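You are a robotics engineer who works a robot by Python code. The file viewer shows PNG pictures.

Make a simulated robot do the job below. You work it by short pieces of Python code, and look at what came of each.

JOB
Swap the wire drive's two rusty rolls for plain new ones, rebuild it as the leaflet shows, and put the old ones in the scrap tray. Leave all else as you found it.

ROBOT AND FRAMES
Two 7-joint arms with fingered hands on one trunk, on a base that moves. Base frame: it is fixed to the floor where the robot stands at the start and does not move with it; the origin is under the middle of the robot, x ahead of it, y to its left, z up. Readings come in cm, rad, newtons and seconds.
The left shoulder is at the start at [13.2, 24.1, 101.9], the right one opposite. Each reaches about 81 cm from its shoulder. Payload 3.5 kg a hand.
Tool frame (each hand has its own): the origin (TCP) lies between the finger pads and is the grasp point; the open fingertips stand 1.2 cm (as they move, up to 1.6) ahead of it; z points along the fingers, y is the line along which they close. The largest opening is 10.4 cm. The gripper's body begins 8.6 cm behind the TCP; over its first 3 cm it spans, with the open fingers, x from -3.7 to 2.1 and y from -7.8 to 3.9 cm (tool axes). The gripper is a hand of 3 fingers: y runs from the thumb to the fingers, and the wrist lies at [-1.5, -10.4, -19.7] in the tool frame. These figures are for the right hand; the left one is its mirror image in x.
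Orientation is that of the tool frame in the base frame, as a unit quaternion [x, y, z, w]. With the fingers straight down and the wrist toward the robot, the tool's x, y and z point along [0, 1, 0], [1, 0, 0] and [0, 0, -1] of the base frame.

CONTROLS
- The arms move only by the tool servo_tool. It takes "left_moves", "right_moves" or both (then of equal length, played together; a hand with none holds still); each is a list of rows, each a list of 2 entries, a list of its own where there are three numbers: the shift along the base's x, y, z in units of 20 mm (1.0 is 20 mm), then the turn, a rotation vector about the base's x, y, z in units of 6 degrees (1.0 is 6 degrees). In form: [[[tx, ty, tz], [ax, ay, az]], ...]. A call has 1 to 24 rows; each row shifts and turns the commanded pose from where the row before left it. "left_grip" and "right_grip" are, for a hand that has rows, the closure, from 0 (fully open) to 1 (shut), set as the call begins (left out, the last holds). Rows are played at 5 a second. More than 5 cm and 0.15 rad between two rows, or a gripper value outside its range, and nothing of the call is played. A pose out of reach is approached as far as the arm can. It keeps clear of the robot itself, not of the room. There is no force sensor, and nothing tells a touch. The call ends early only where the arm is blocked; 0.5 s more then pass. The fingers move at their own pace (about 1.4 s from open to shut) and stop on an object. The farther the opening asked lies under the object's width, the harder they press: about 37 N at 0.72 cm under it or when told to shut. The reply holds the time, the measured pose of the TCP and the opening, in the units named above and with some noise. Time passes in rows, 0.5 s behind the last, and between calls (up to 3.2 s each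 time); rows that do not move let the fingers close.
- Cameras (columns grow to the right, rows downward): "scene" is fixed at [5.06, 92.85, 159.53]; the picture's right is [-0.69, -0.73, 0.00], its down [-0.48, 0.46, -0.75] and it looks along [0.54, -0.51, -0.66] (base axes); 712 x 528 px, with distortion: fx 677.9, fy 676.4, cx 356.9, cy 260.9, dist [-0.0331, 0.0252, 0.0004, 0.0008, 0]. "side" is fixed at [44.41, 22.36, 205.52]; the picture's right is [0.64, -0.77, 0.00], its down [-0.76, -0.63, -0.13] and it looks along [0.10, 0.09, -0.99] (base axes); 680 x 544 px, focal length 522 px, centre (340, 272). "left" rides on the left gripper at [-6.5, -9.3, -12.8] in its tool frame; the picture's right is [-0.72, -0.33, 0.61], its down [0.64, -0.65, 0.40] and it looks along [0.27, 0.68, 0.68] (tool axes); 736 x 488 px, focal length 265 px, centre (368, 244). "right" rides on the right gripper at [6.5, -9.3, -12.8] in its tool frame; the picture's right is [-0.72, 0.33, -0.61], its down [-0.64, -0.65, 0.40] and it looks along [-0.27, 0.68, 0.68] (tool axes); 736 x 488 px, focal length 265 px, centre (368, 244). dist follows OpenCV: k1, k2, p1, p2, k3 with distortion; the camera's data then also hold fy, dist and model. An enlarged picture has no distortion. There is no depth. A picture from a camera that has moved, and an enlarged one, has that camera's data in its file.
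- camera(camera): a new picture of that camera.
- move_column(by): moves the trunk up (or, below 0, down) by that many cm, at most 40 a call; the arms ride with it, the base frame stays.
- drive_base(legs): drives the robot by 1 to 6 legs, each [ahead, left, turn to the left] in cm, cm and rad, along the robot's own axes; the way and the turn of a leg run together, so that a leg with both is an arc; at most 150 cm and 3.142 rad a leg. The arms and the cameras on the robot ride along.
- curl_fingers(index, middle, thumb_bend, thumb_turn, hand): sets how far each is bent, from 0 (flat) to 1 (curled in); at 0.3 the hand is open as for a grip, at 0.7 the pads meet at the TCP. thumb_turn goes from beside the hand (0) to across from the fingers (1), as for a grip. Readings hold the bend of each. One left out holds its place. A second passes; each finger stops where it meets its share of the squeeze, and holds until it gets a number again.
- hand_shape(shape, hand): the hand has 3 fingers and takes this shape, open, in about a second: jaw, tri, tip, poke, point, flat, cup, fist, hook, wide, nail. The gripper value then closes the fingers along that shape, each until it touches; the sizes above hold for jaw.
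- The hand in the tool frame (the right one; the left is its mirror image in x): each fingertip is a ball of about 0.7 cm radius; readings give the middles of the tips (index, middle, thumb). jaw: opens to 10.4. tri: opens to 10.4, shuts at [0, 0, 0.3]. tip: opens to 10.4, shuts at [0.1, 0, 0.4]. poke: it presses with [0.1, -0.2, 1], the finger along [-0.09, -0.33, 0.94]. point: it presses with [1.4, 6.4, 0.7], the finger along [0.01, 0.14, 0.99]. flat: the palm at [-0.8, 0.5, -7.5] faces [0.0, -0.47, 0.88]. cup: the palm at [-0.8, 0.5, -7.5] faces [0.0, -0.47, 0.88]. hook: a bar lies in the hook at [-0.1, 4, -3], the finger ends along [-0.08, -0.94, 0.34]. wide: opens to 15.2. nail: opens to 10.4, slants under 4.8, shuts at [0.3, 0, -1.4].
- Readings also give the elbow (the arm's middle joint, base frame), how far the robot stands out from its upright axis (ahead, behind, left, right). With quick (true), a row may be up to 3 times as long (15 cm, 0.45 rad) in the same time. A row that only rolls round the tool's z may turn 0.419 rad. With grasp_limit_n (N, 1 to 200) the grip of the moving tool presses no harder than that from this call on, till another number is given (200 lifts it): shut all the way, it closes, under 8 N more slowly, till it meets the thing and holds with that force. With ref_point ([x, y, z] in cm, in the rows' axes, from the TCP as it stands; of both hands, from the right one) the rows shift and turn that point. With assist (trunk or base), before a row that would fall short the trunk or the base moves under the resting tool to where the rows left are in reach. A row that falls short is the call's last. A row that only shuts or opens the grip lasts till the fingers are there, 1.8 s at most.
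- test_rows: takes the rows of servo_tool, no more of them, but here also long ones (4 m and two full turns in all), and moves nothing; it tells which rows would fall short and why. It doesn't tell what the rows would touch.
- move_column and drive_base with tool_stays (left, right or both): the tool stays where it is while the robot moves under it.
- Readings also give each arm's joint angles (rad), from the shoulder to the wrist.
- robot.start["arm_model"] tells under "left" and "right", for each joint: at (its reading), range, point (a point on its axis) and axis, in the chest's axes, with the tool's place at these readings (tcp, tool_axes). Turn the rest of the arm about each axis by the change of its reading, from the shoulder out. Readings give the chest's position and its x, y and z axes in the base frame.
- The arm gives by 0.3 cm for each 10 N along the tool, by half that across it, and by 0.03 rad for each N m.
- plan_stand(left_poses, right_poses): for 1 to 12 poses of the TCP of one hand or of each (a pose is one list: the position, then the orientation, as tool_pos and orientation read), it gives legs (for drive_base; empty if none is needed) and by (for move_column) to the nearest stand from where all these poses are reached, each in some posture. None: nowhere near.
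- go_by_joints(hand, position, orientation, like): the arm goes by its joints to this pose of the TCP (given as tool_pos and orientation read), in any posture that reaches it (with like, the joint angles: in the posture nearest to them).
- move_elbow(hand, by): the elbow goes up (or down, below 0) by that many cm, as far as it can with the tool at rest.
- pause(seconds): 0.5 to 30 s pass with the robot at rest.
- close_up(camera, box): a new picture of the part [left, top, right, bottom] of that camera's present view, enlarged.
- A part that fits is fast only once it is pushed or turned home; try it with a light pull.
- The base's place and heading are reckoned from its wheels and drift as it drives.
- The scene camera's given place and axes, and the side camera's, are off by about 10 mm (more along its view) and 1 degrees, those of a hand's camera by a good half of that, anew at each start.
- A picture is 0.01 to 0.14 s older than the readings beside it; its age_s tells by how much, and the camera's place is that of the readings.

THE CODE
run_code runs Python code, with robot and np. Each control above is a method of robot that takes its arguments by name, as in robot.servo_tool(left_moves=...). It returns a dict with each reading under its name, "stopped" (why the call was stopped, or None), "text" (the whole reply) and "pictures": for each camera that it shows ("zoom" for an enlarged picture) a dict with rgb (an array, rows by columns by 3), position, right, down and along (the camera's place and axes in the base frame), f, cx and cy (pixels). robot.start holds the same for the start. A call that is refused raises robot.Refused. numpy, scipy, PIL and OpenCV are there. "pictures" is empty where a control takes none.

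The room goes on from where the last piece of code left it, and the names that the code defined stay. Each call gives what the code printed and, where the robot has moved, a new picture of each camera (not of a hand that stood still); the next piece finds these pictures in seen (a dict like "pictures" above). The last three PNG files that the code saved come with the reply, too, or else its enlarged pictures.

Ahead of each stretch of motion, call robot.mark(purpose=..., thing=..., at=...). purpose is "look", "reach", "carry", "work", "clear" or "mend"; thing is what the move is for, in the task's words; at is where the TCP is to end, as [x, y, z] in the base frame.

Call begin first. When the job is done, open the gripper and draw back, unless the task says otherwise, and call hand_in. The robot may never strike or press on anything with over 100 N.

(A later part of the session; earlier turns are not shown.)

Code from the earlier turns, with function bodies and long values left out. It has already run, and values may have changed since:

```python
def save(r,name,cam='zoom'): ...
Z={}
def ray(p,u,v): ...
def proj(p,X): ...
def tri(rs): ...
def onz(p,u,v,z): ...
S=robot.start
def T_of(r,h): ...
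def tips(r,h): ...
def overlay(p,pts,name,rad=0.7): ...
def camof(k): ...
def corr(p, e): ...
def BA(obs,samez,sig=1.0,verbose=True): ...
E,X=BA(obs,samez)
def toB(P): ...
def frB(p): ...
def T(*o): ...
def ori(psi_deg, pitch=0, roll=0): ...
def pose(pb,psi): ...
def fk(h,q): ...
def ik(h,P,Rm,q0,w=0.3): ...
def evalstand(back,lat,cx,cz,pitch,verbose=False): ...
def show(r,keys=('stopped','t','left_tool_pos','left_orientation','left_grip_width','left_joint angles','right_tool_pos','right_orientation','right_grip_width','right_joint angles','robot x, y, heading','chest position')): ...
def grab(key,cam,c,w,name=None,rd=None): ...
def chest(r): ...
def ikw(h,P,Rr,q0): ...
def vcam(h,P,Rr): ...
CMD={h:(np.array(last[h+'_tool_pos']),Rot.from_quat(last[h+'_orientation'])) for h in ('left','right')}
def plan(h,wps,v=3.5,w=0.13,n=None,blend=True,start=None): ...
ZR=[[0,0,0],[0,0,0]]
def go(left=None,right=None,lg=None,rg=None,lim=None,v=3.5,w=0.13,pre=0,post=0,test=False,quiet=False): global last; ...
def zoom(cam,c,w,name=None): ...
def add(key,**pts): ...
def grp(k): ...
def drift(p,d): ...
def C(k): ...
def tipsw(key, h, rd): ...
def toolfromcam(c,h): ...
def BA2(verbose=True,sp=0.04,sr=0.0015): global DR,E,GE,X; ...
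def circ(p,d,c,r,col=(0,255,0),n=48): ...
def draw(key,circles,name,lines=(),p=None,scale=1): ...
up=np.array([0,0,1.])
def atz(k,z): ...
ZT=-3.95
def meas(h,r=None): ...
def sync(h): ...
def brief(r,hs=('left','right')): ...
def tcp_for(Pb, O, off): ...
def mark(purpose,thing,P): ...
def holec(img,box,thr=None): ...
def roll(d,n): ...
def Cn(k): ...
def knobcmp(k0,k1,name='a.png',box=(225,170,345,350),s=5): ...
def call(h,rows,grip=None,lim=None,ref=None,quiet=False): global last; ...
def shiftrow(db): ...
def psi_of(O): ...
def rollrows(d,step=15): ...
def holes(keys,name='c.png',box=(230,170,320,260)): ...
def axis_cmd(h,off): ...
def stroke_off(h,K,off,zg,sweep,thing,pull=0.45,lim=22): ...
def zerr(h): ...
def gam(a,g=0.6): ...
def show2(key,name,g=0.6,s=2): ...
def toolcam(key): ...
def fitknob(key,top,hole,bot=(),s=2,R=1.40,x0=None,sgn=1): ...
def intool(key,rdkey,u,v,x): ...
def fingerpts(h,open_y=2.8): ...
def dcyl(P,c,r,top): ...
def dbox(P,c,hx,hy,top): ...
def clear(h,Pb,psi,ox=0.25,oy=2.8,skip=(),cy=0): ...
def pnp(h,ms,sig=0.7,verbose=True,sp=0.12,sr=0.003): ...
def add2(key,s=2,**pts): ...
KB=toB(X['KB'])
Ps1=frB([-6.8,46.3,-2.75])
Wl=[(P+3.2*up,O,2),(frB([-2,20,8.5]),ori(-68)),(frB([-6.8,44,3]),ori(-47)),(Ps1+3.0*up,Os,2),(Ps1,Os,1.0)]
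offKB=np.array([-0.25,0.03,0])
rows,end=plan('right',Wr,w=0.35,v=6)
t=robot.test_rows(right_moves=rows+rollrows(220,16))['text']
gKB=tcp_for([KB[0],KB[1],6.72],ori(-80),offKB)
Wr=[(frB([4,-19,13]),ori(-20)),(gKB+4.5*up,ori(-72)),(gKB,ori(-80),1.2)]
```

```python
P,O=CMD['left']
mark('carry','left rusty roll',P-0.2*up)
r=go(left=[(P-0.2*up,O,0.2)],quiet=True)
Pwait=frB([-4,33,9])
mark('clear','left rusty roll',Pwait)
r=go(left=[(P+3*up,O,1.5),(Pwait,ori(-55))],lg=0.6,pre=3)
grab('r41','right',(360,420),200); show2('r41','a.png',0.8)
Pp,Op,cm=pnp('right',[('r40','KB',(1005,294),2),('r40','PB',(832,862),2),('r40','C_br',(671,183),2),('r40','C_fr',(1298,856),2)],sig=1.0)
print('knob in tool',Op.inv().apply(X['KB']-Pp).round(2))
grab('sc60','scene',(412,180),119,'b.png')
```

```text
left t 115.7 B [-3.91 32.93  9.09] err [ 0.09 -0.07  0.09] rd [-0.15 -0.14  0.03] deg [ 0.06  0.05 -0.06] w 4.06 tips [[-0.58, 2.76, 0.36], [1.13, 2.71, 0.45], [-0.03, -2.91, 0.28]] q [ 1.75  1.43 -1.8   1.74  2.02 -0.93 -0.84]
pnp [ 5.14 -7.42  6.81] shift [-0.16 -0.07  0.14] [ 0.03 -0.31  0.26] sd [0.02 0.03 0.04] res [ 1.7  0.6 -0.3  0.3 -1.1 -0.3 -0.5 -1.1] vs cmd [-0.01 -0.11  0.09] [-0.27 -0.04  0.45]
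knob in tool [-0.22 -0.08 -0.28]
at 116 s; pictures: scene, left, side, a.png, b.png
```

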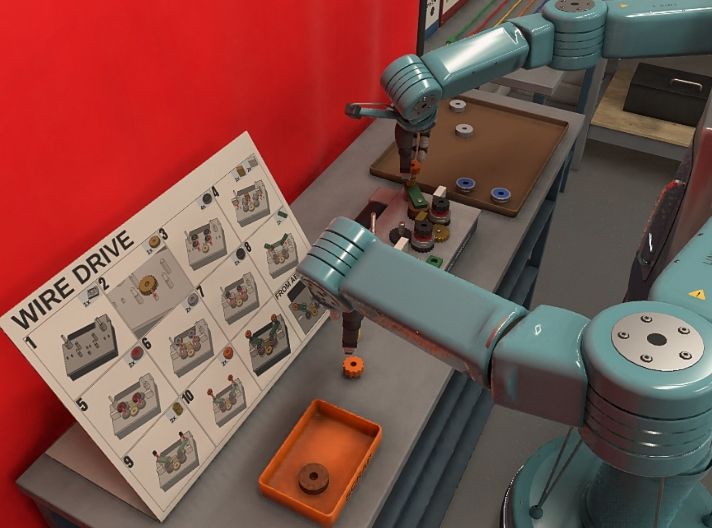

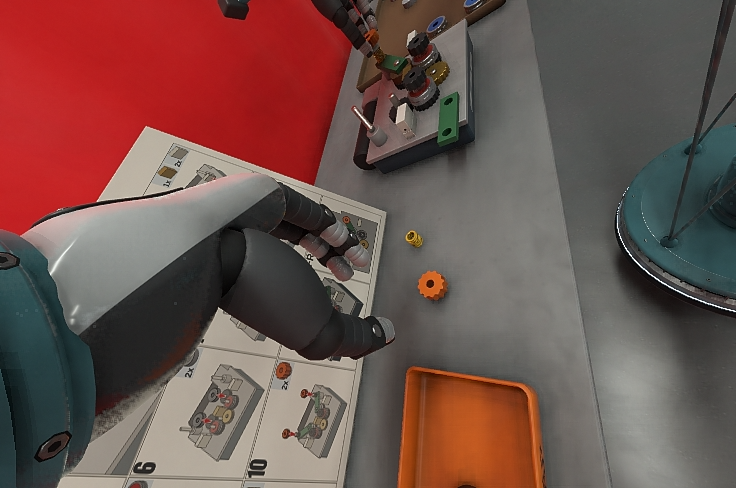

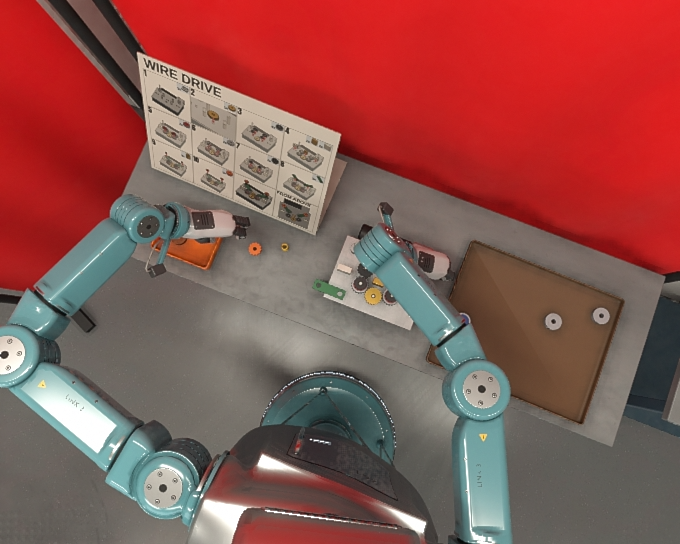

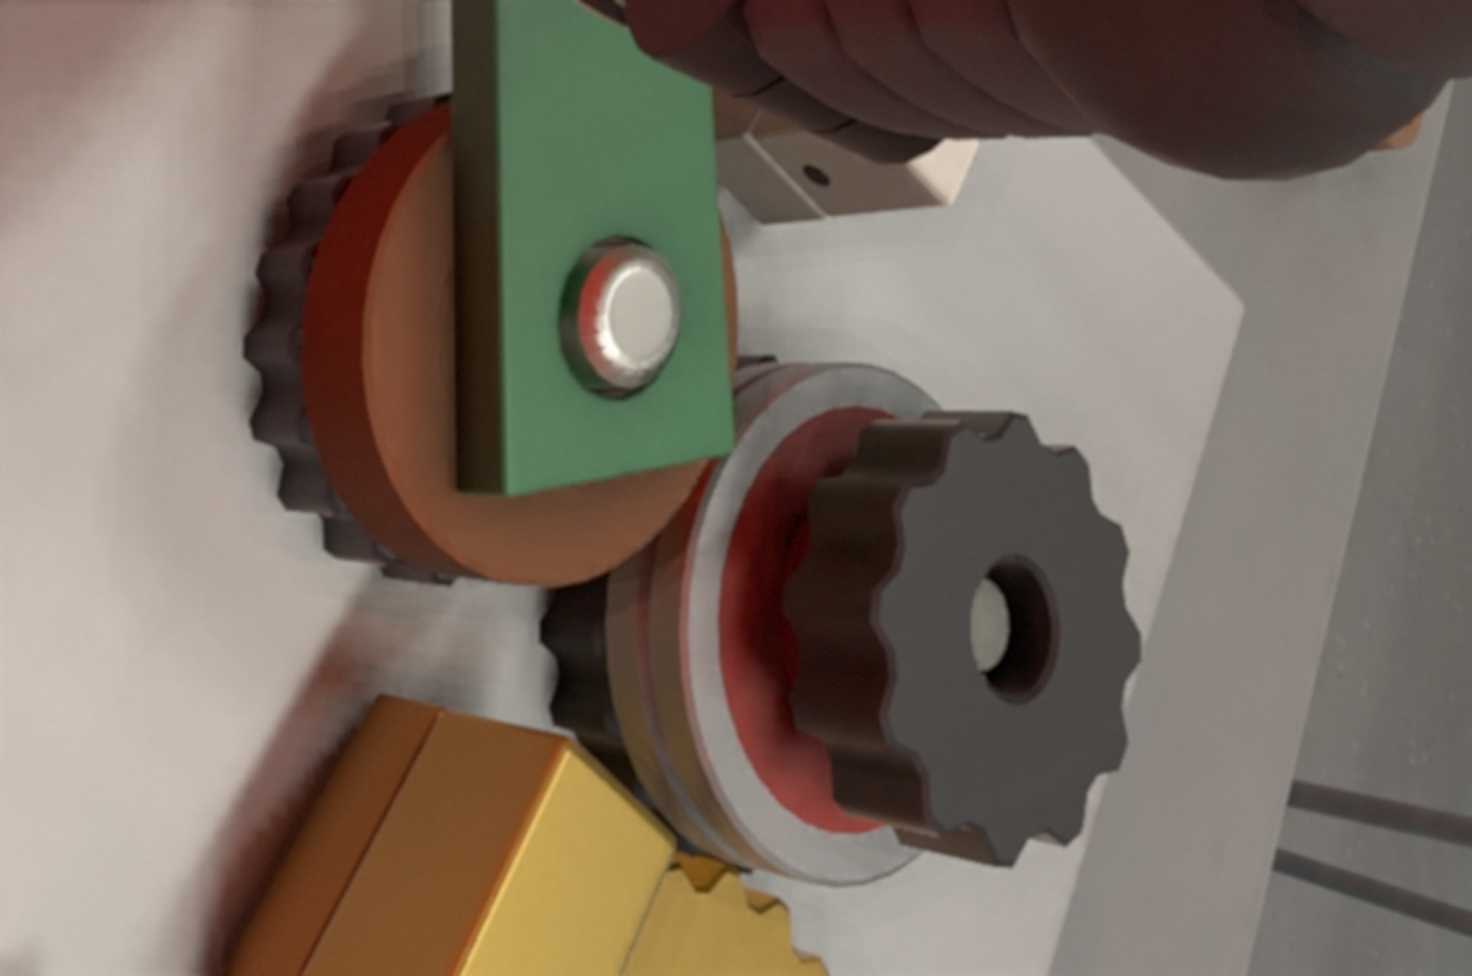

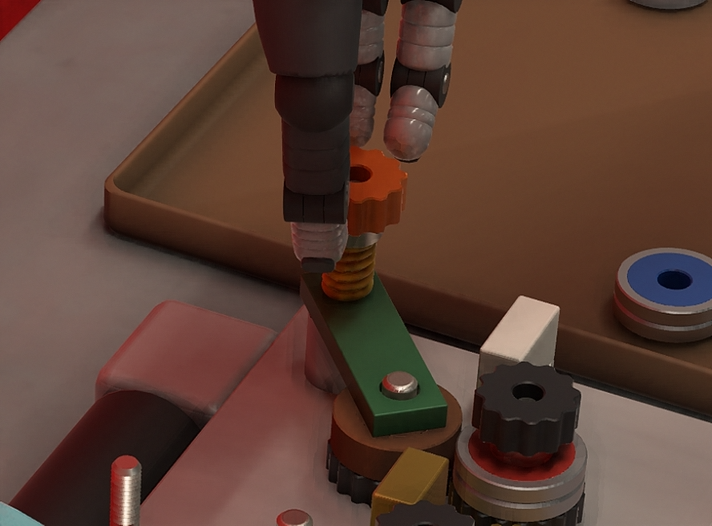

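```python
add2('r40',KB=(1005,294),PB=(832,862),C_br=(671,183)); add2('r41',PB=(641,313),BB=(1014,628))
Z['sc60_']=Z['sc60']
ref=CMD['right'][1].apply(offKB)
mark('work','right orange knob',gKB)
r=call('right',[shiftrow([0,0.06,-0.1]),ZR,ZR,ZR]+rollrows(200,15),grip=1.0,lim=22,ref=ref)
grab('r42','right',(360,300),200); show2('r42','a.png',0.8)
grab('sc61','scene',(412,180),119,'b.png')
```

```text
right t 119.8 B [ 4.55 -7.57  6.64] err [-0.16 -0.1   0.02] rd [-0.12 -0.25  0.14] deg [0.77 0.   0.25] w 1.86 tips [[0.71, 1.44, 0.4], [-1.08, 1.64, 0.36], [0.16, -1.76, 0.14]] q [ 1.52  0.11 -1.47  0.73  2.06 -1.46 -1.54]
at 120 s; pictures: scene, right, side, a.png, b.png
```

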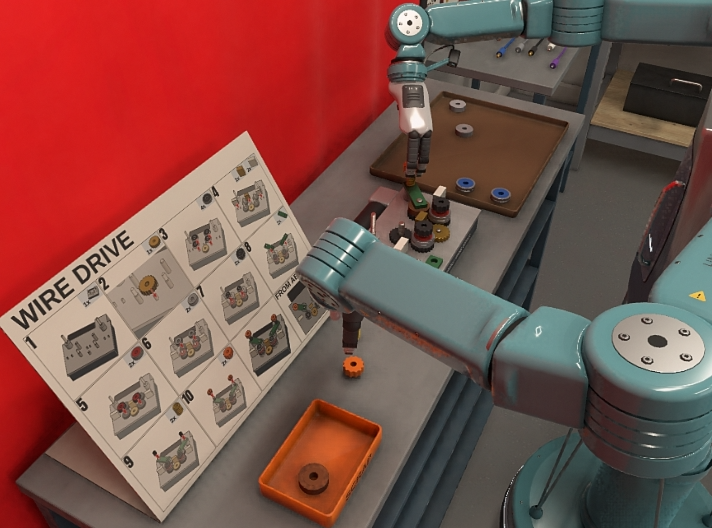

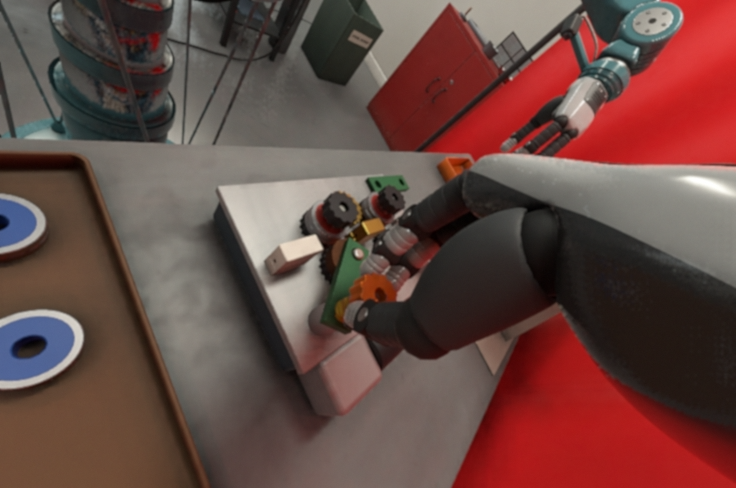

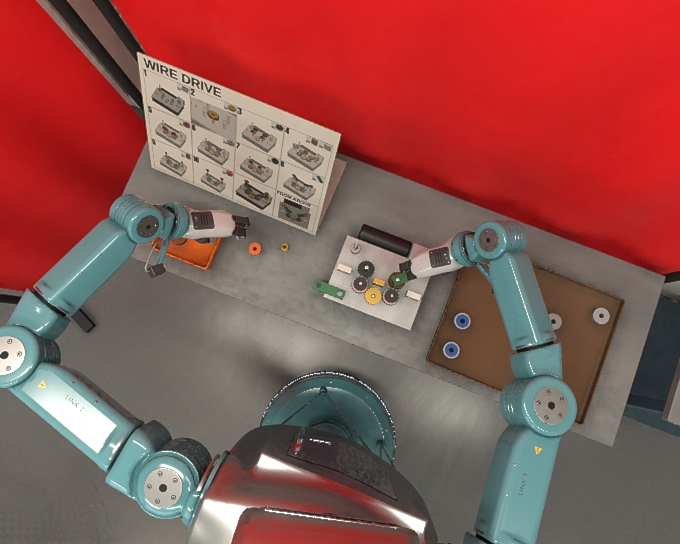

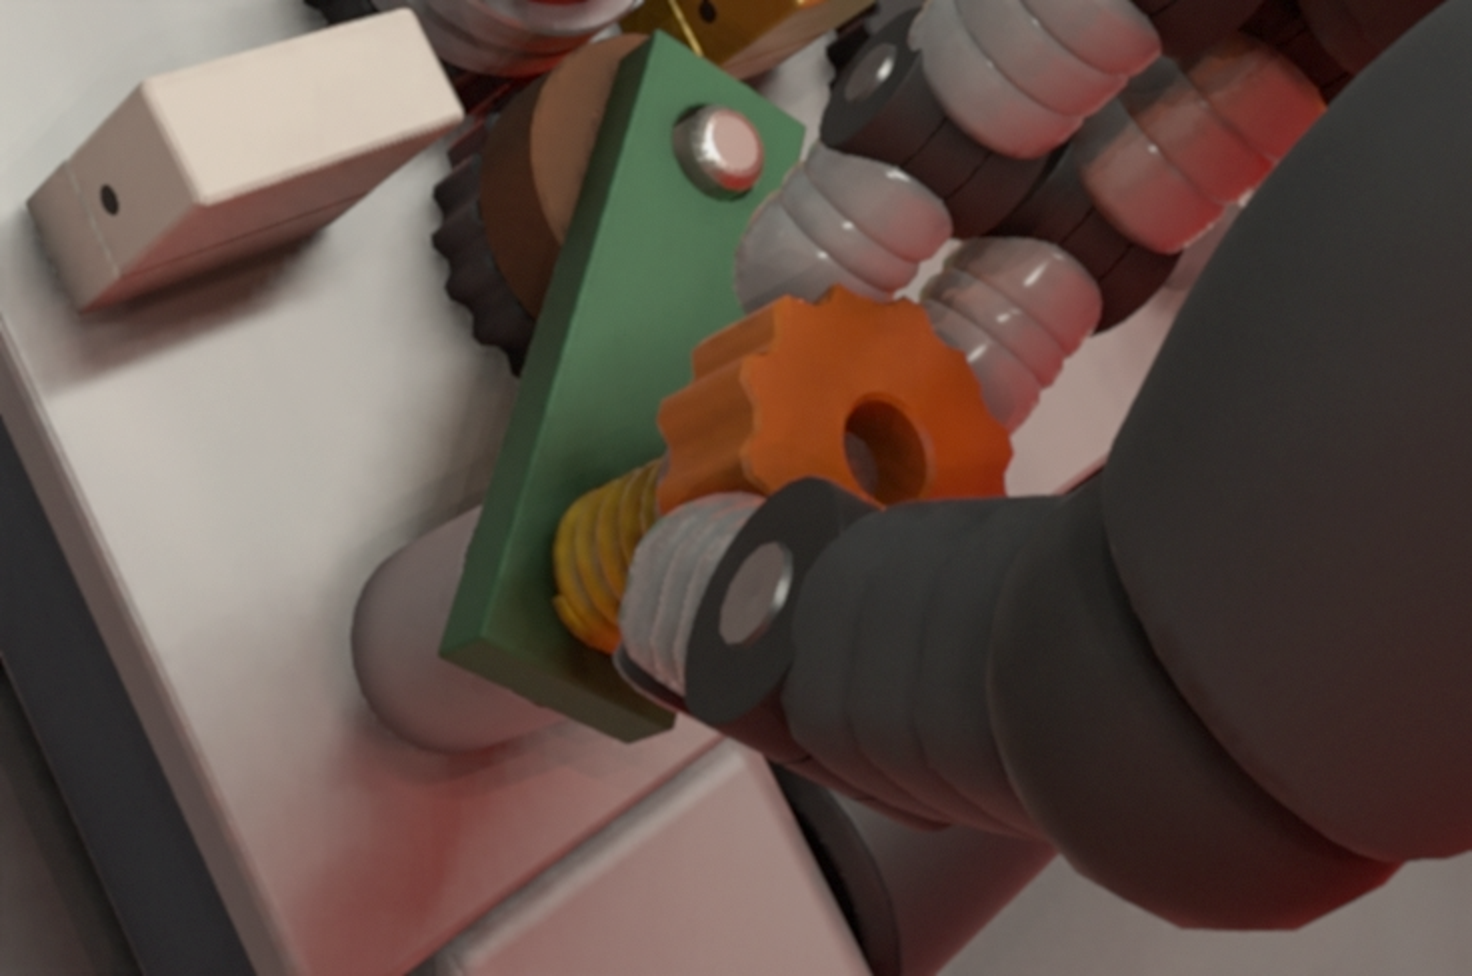

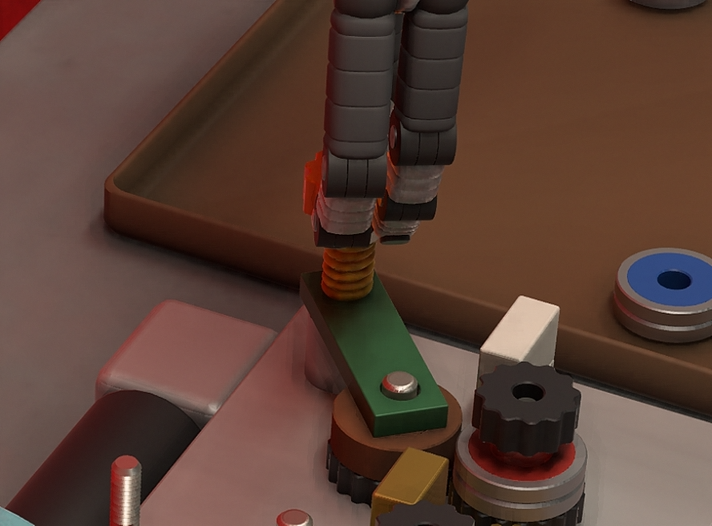

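```python
def stroke(h,K,off,zg,sweep,thing,tail=(),lim=22,key=None,step=15,rise=0.0):
    """open, swing back by -sweep, close, turn by sweep"""
    a=axis_cmd(h,off); ref=CMD[h][1].apply(off)
    mark('reach',thing,frB([K[0],K[1],zg]))
    r=call(h,[ZR,shiftrow([K[0]-a[0],K[1]-a[1],zg-a[2]])]+rollrows(-sweep,17.5),grip=0.61,ref=ref,quiet=True)
    if r['stopped']: return r
    if key: grab(key,h,(368,297),123)
    ref=CMD[h][1].apply(off)
    mark('work',thing,frB([K[0],K[1],zg]))
    return call(h,[ZR,ZR]+rollrows(sweep,step)+list(tail),grip=1.0,lim=lim,ref=ref)
KBc=axis_cmd('right',offKB)[:2]; print(KBc)
totB=200
for i in range(4):
    r=stroke('right',KBc,offKB,6.65+0.125*totB/360,200,'right orange knob',key='r5%d'%i); totB+=200
    if r['stopped']: break
holes(['r50','r51','r52','r53'],box=(300,140,520,330))
grab('r43','right',(360,300),200); show2('r43','a.png',0.8)
```

```text
[ 4.90808771 -7.31796267]
right t 128.8 B [ 4.74 -7.63  6.66] err [ 0.04 -0.16 -0.06] rd [ 0.05 -0.18 -0.02] deg [0.66 0.06 0.18] w 1.94 tips [[0.69, 1.42, 0.33], [-1.17, 1.56, 0.46], [-0.03, -1.71, 0.17]] q [ 1.52  0.11 -1.46  0.73  2.05 -1.47 -1.54]
right t 137.6 B [ 4.69 -7.56  6.77] err [-0.01 -0.09 -0.02] rd [ 0.   -0.03  0.13] deg [0.71 0.19 0.21] w 1.79 tips [[0.72, 1.62, 0.28], [-1.03, 1.54, 0.42], [0.06, -1.82, 0.34]] q [ 1.52  0.11 -1.47  0.74  2.06 -1.46 -1.54]
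right t 146.6 B [ 4.74 -7.5   6.89] err [ 0.04 -0.03  0.03] rd [-0.05 -0.17 -0.04] deg [ 0.86 -0.16 -0.18] w 1.83 tips [[0.53, 1.61, 0.29], [-1.0, 1.67, 0.43], [0.12, -1.66, 0.31]] q [ 1.53  0.12 -1.5   0.75  2.09 -1.44 -1.53]
right t 155.6 B [ 4.74 -7.59  6.98] err [ 0.04 -0.12  0.05] rd [ 0.01 -0.13  0.03] deg [0.38 0.03 0.14] w 1.63 tips [[0.79, 1.38, 0.41], [-1.11, 1.48, 0.46], [0.11, -1.66, 0.36]] q [ 1.54  0.11 -1.5   0.73  2.09 -1.46 -1.54]
at 156 s; pictures: scene, right, side, c.png, a.png
```

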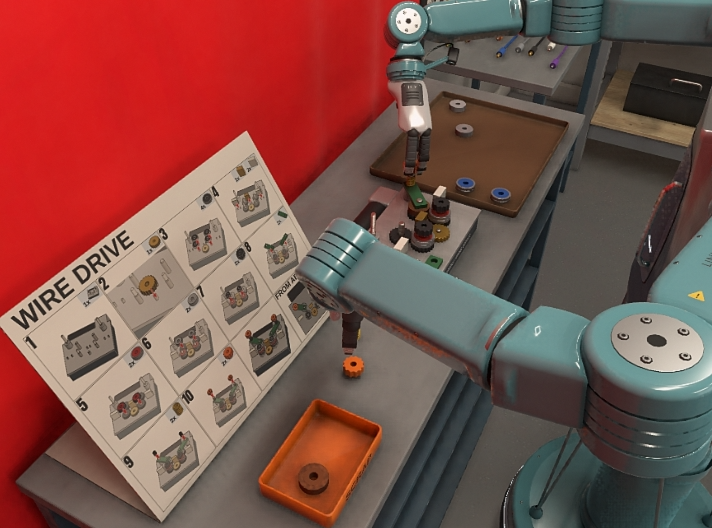

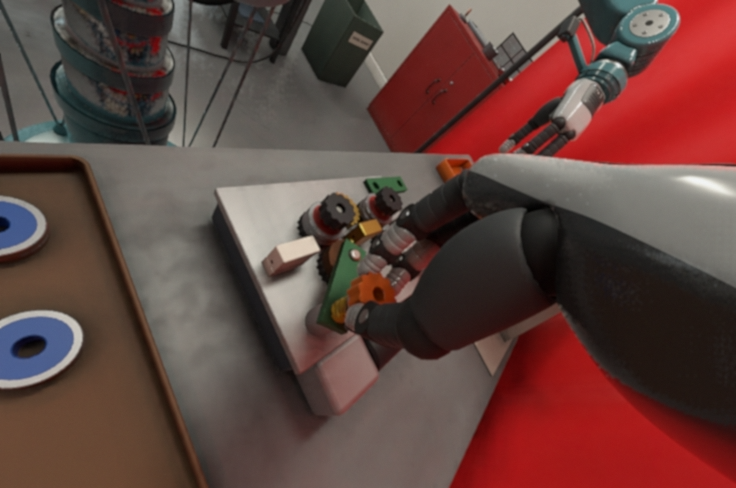

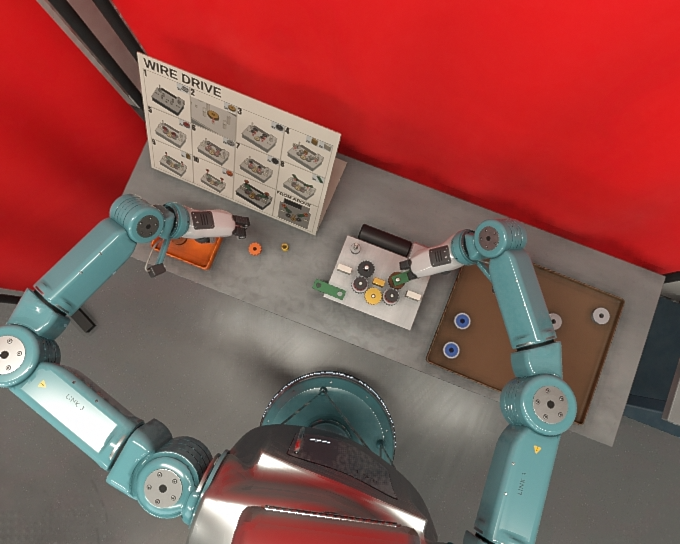

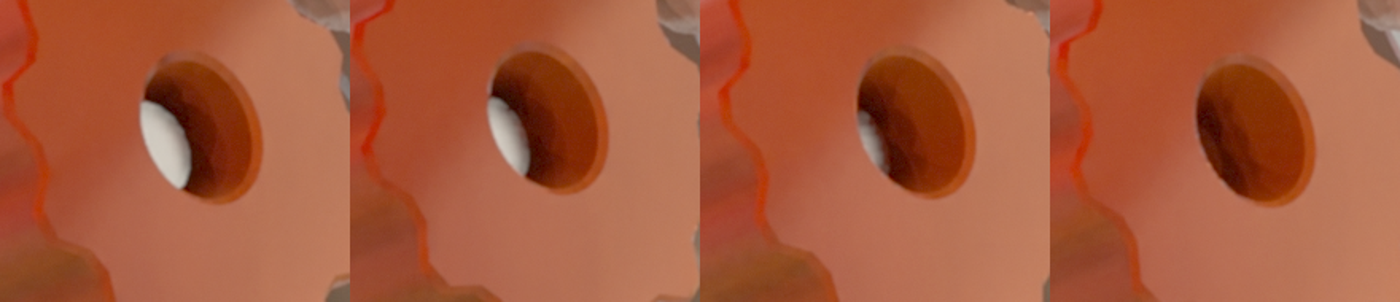

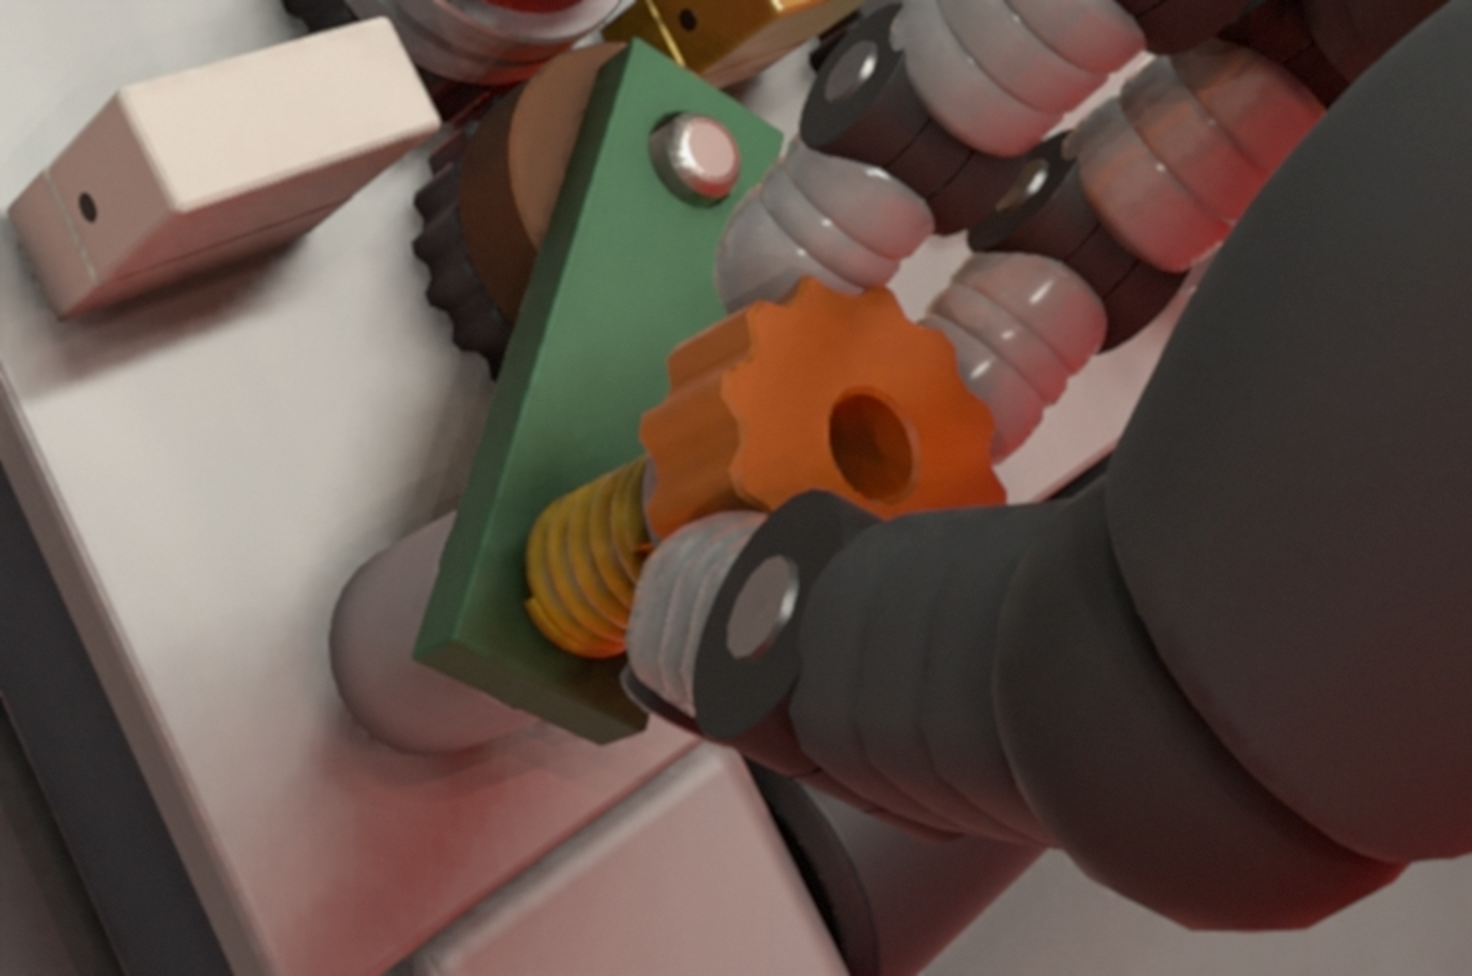

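```python
mark('work','right orange knob',CMD['right'][0]+0.45*up)
r=call('right',[shiftrow([0,0,0.225])]*2)
print(zerr('right'))
grab('r44','right',(360,300),200); show2('r44','a.png',0.8)
grab('sc62','scene',(412,180),119); knobcmp('sc61','sc62','b.png',box=(280,120,440,320),s=4)
```

```text
right t 156.3 B [ 4.74 -7.53  6.98] err [ 0.04 -0.06 -0.4 ] rd [ 0.01 -0.1  -0.32] deg [ 0.25 -0.04  0.11] w 1.67 tips [[0.79, 1.38, 0.41], [-1.11, 1.55, 0.51], [0.11, -1.66, 0.36]] q [ 1.54  0.11 -1.5   0.74  2.08 -1.46 -1.53]
-0.3603448556404629
at 156 s; pictures: scene, side, a.png, b.png
```

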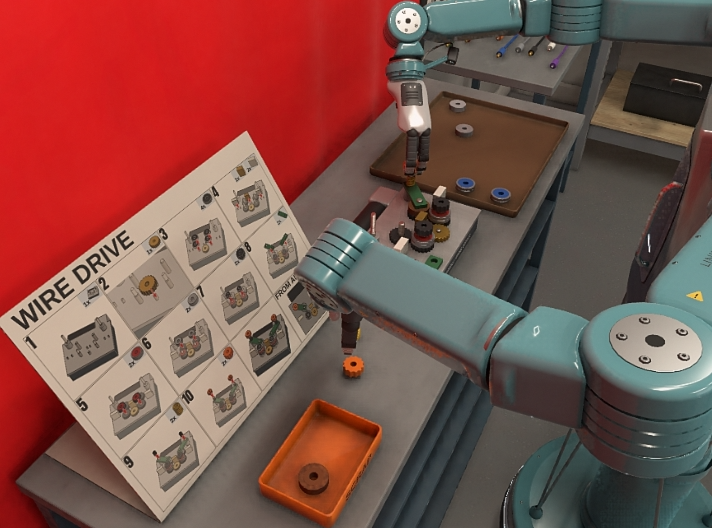

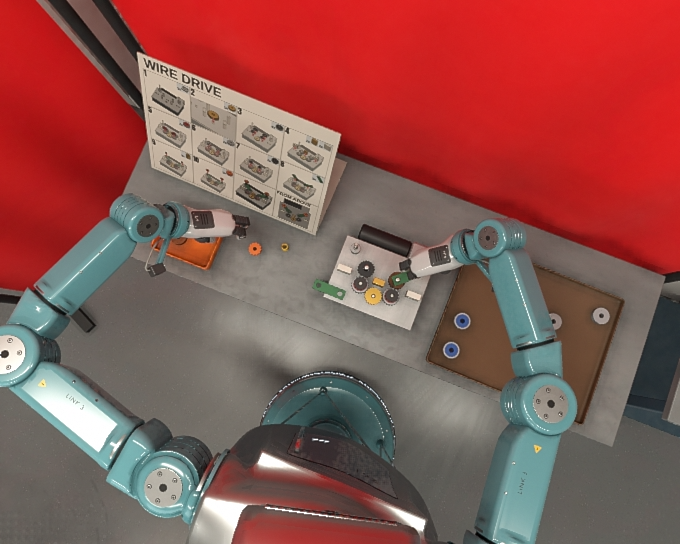

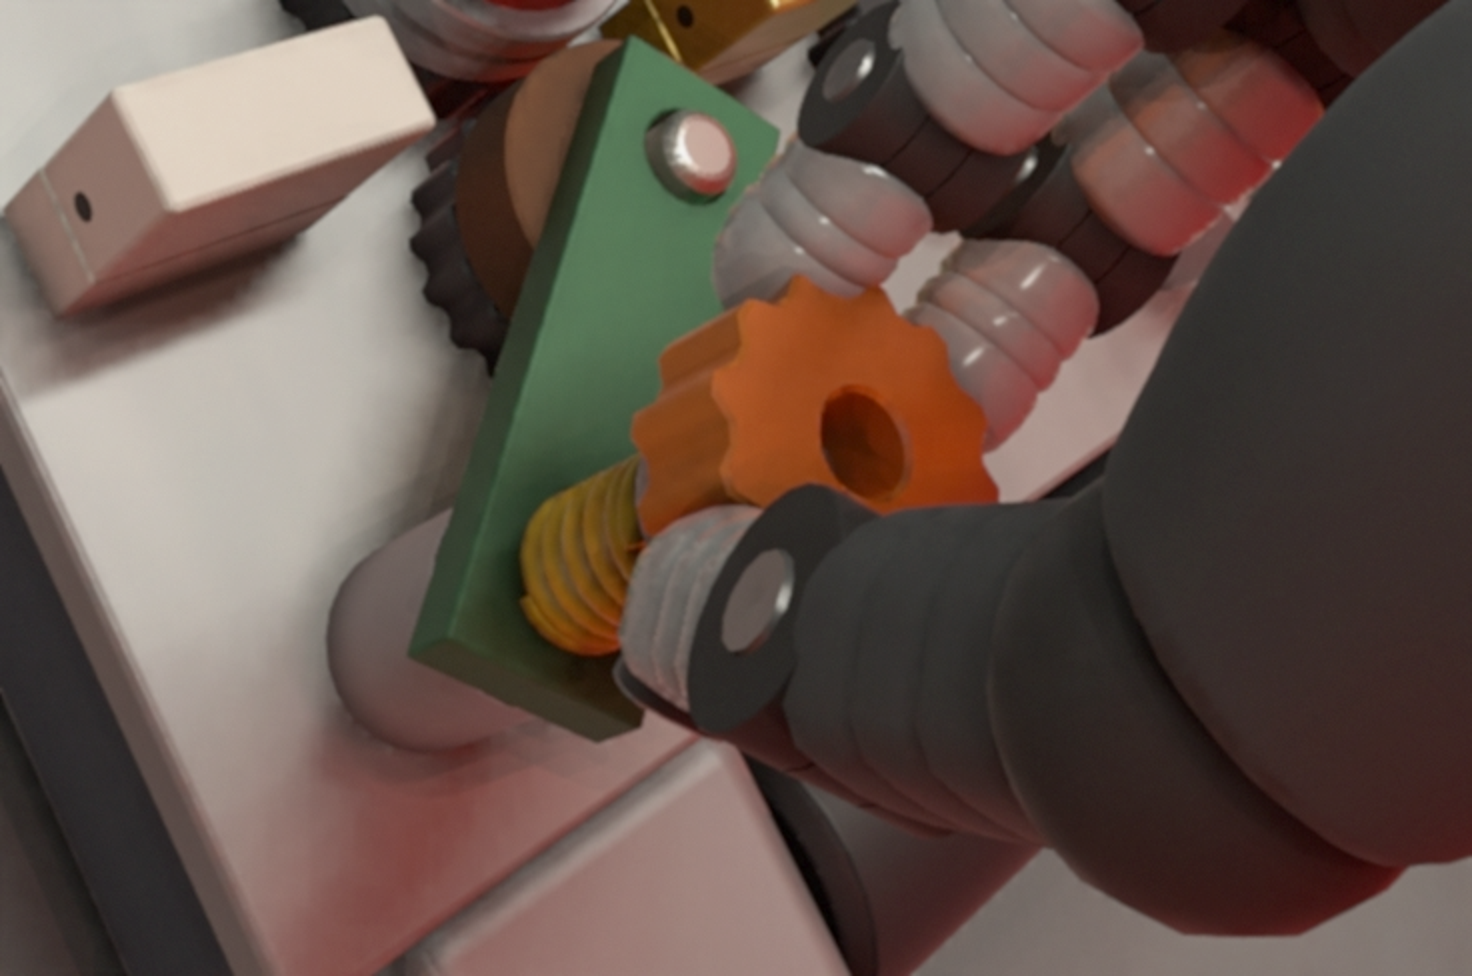

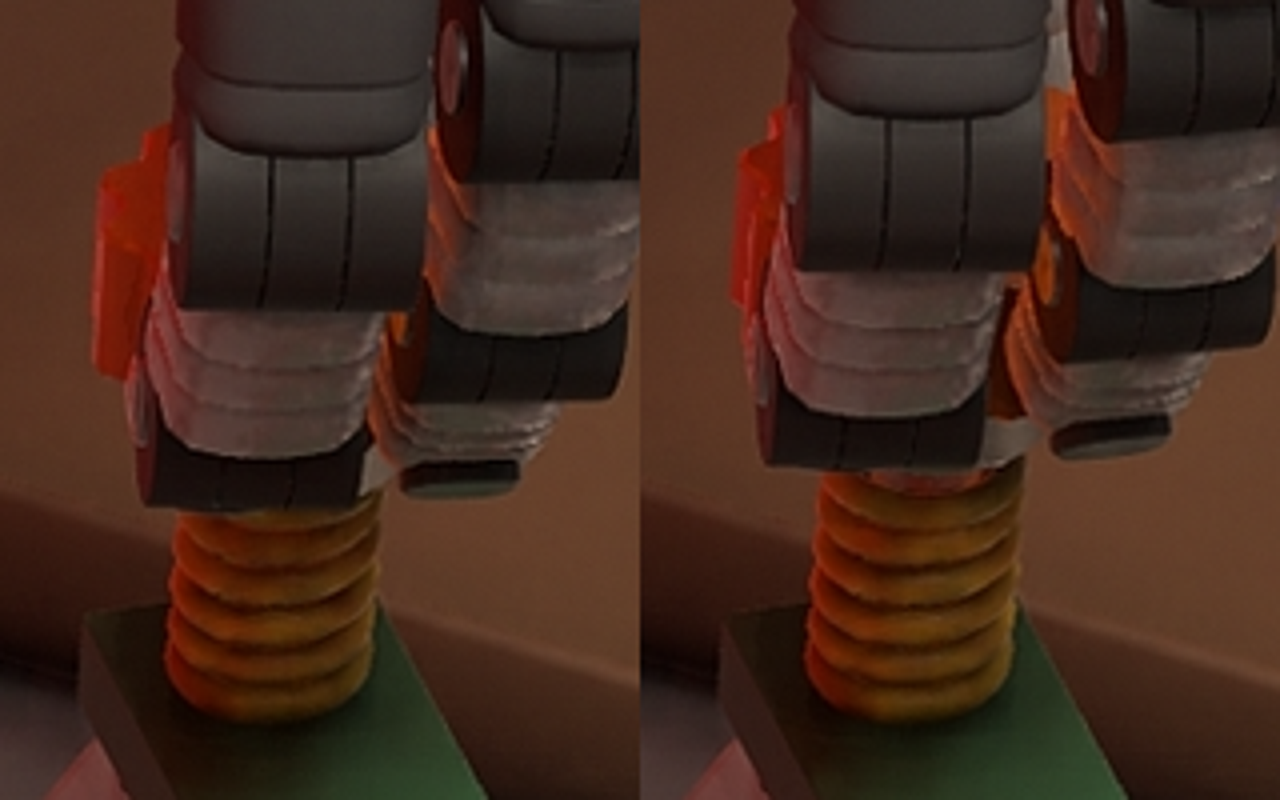

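```python
r=stroke('right',KBc,offKB,6.95,200,'right orange knob',key='r54',tail=[shiftrow([0,0,0.225])]*2); totB+=200
print(zerr('right'))
show2('r54','c.png',0.8)
grab('r45','right',(360,300),200); show2('r45','a.png',0.8)
grab('sc63','scene',(412,180),119); knobcmp('sc62','sc63','b.png',box=(280,120,440,320),s=4)
```

```text
right t 165.6 B [ 4.6  -7.75  7.32] err [-0.11 -0.28 -0.08] rd [-0.12 -0.2  -0.08] deg [ 0.67 -0.09 -0.07] w 1.95 tips [[0.5, 1.52, 0.3], [-1.18, 1.65, 0.4], [-0.06, -1.71, 0.2]] q [ 1.53  0.12 -1.48  0.75  2.07 -1.46 -1.52]
-0.08037971422646706
at 166 s; pictures: scene, right, side, c.png, a.png, b.png
```

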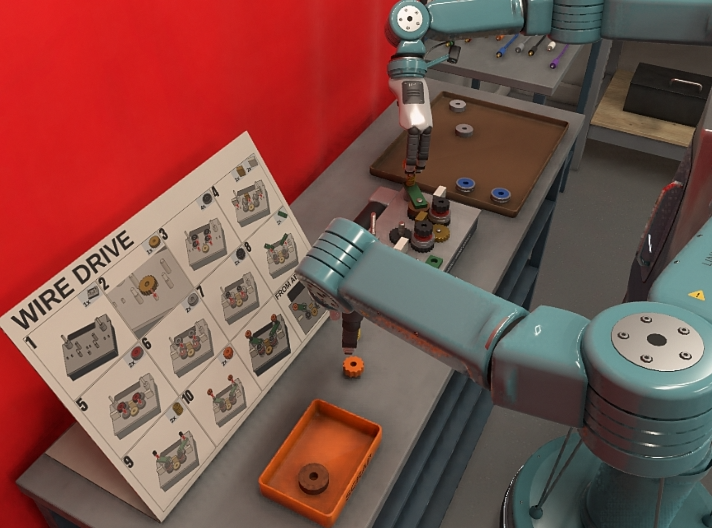

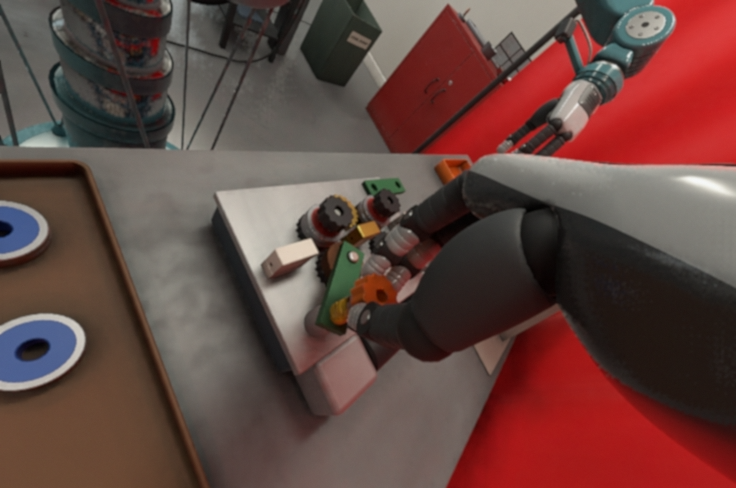

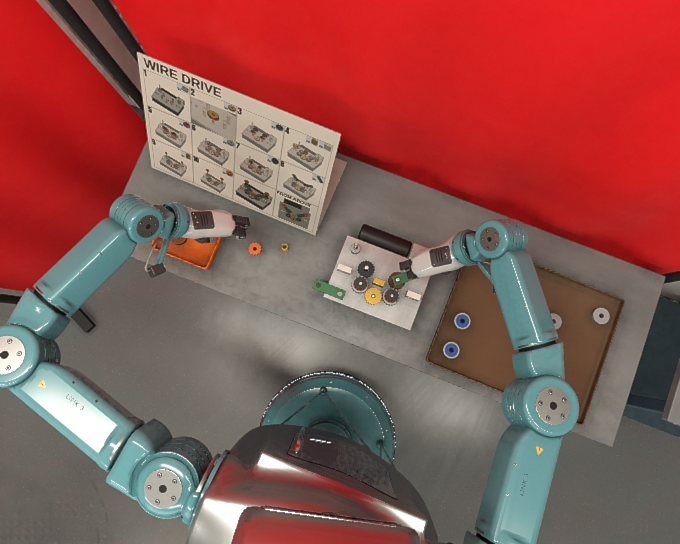

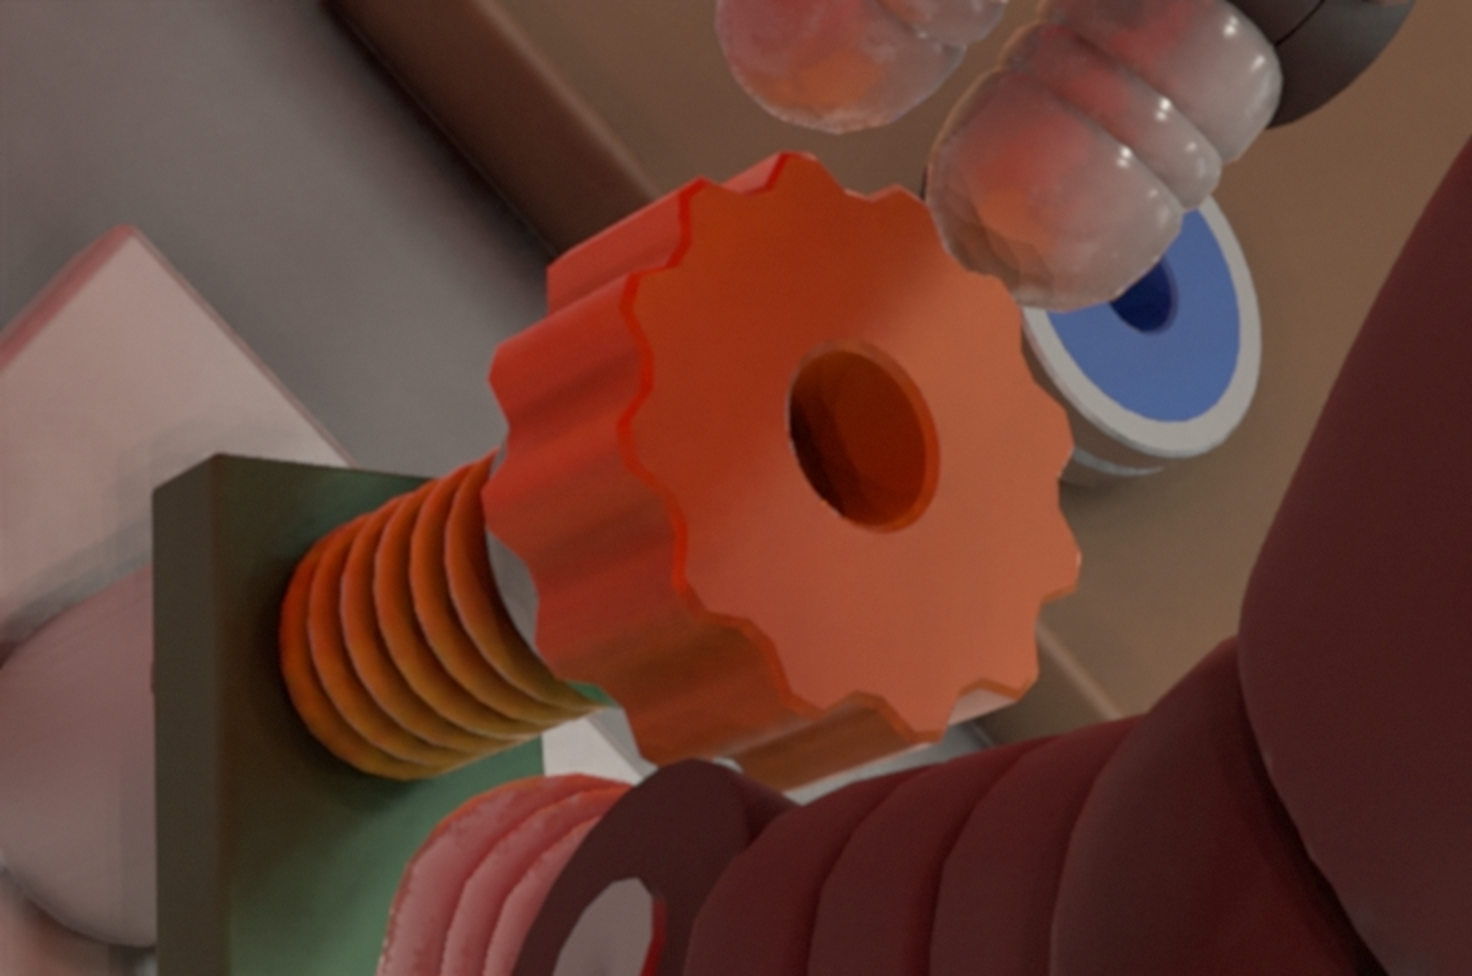

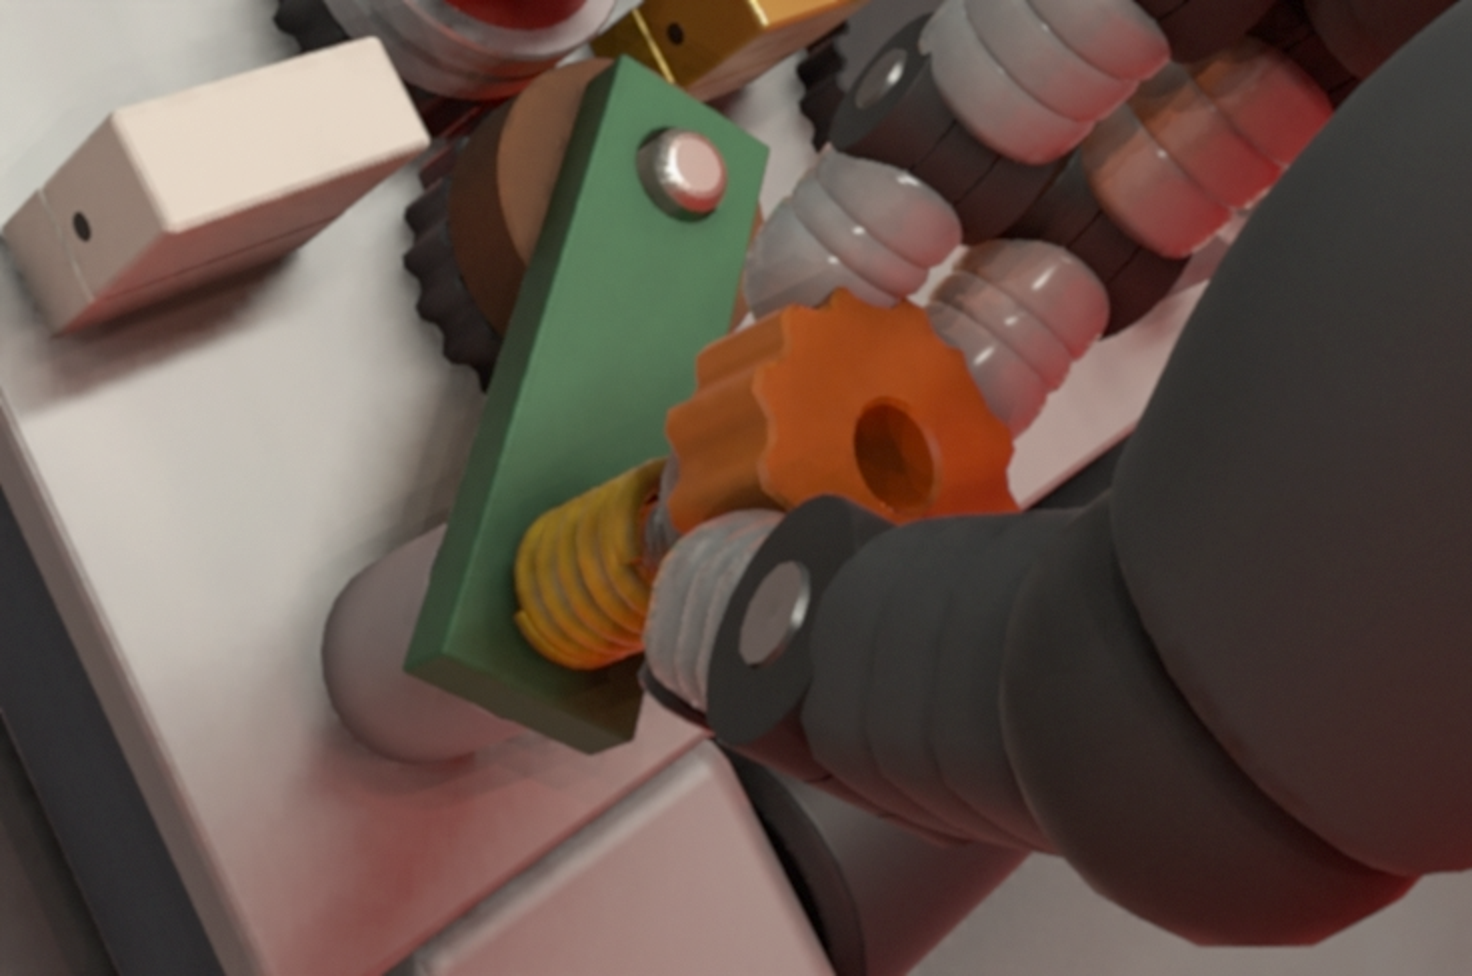

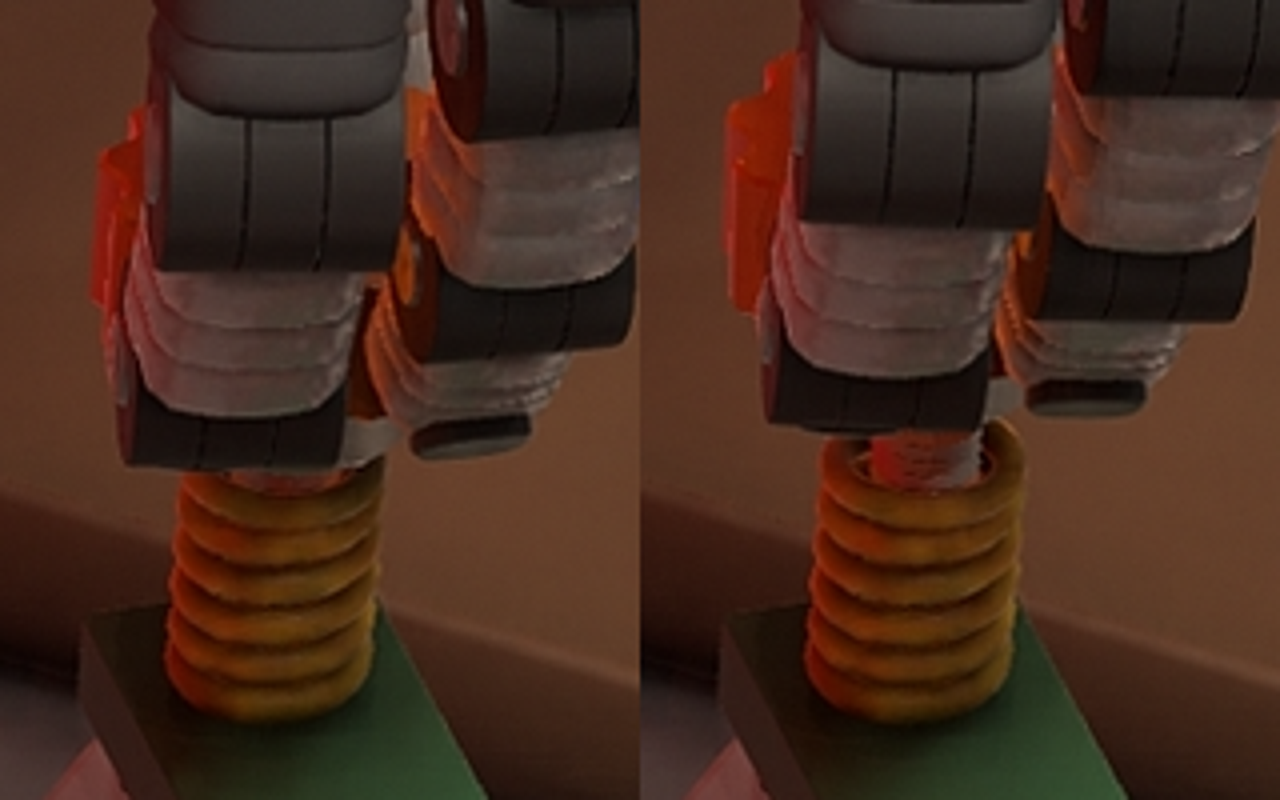

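```python
P,O=CMD['right']
Pk=frB([2,-30.5,ZT+1.4+1.3])
W=[(P+2.2*up,O,0.5),(frB([4.5,-13,11]),ori(85)),(frB([2.5,-26,6]),ori(32)),(Pk,ori(15),2.5)]
go(right=W,w=0.145,test=True)
mark('carry','right orange knob',Pk)
r=go(right=W,w=0.145)
grab('r60','right',(370,295),123); show2('r60','a.png',0.8)
SC=corr(S['pictures']['scene'],E['scene'])
grab('sc64','scene',proj(SC,Pk),60,'b.png')
```

```text
right 19 every row is in reach
right fingertips at the last pose, as now bent (base frame): [[72.8, -4.1, 88.1], [73.8, -5.4, 88.0], [70.4, -6.2, 88.2]]
right t 169.9 B [  2.   -30.59  -1.27] err [-0.   -0.09 -0.02] rd [-0.07 -0.12  0.02] deg [-0.13 -0.01 -0.03] w 1.93 tips [[0.49, 1.39, 0.38], [-1.12, 1.52, 0.37], [0.12, -1.65, 0.3]] q [ 1.49  1.03 -1.83  1.9   0.76 -0.76  1.  ]
at 170 s; pictures: scene, right, side, a.png, b.png
```

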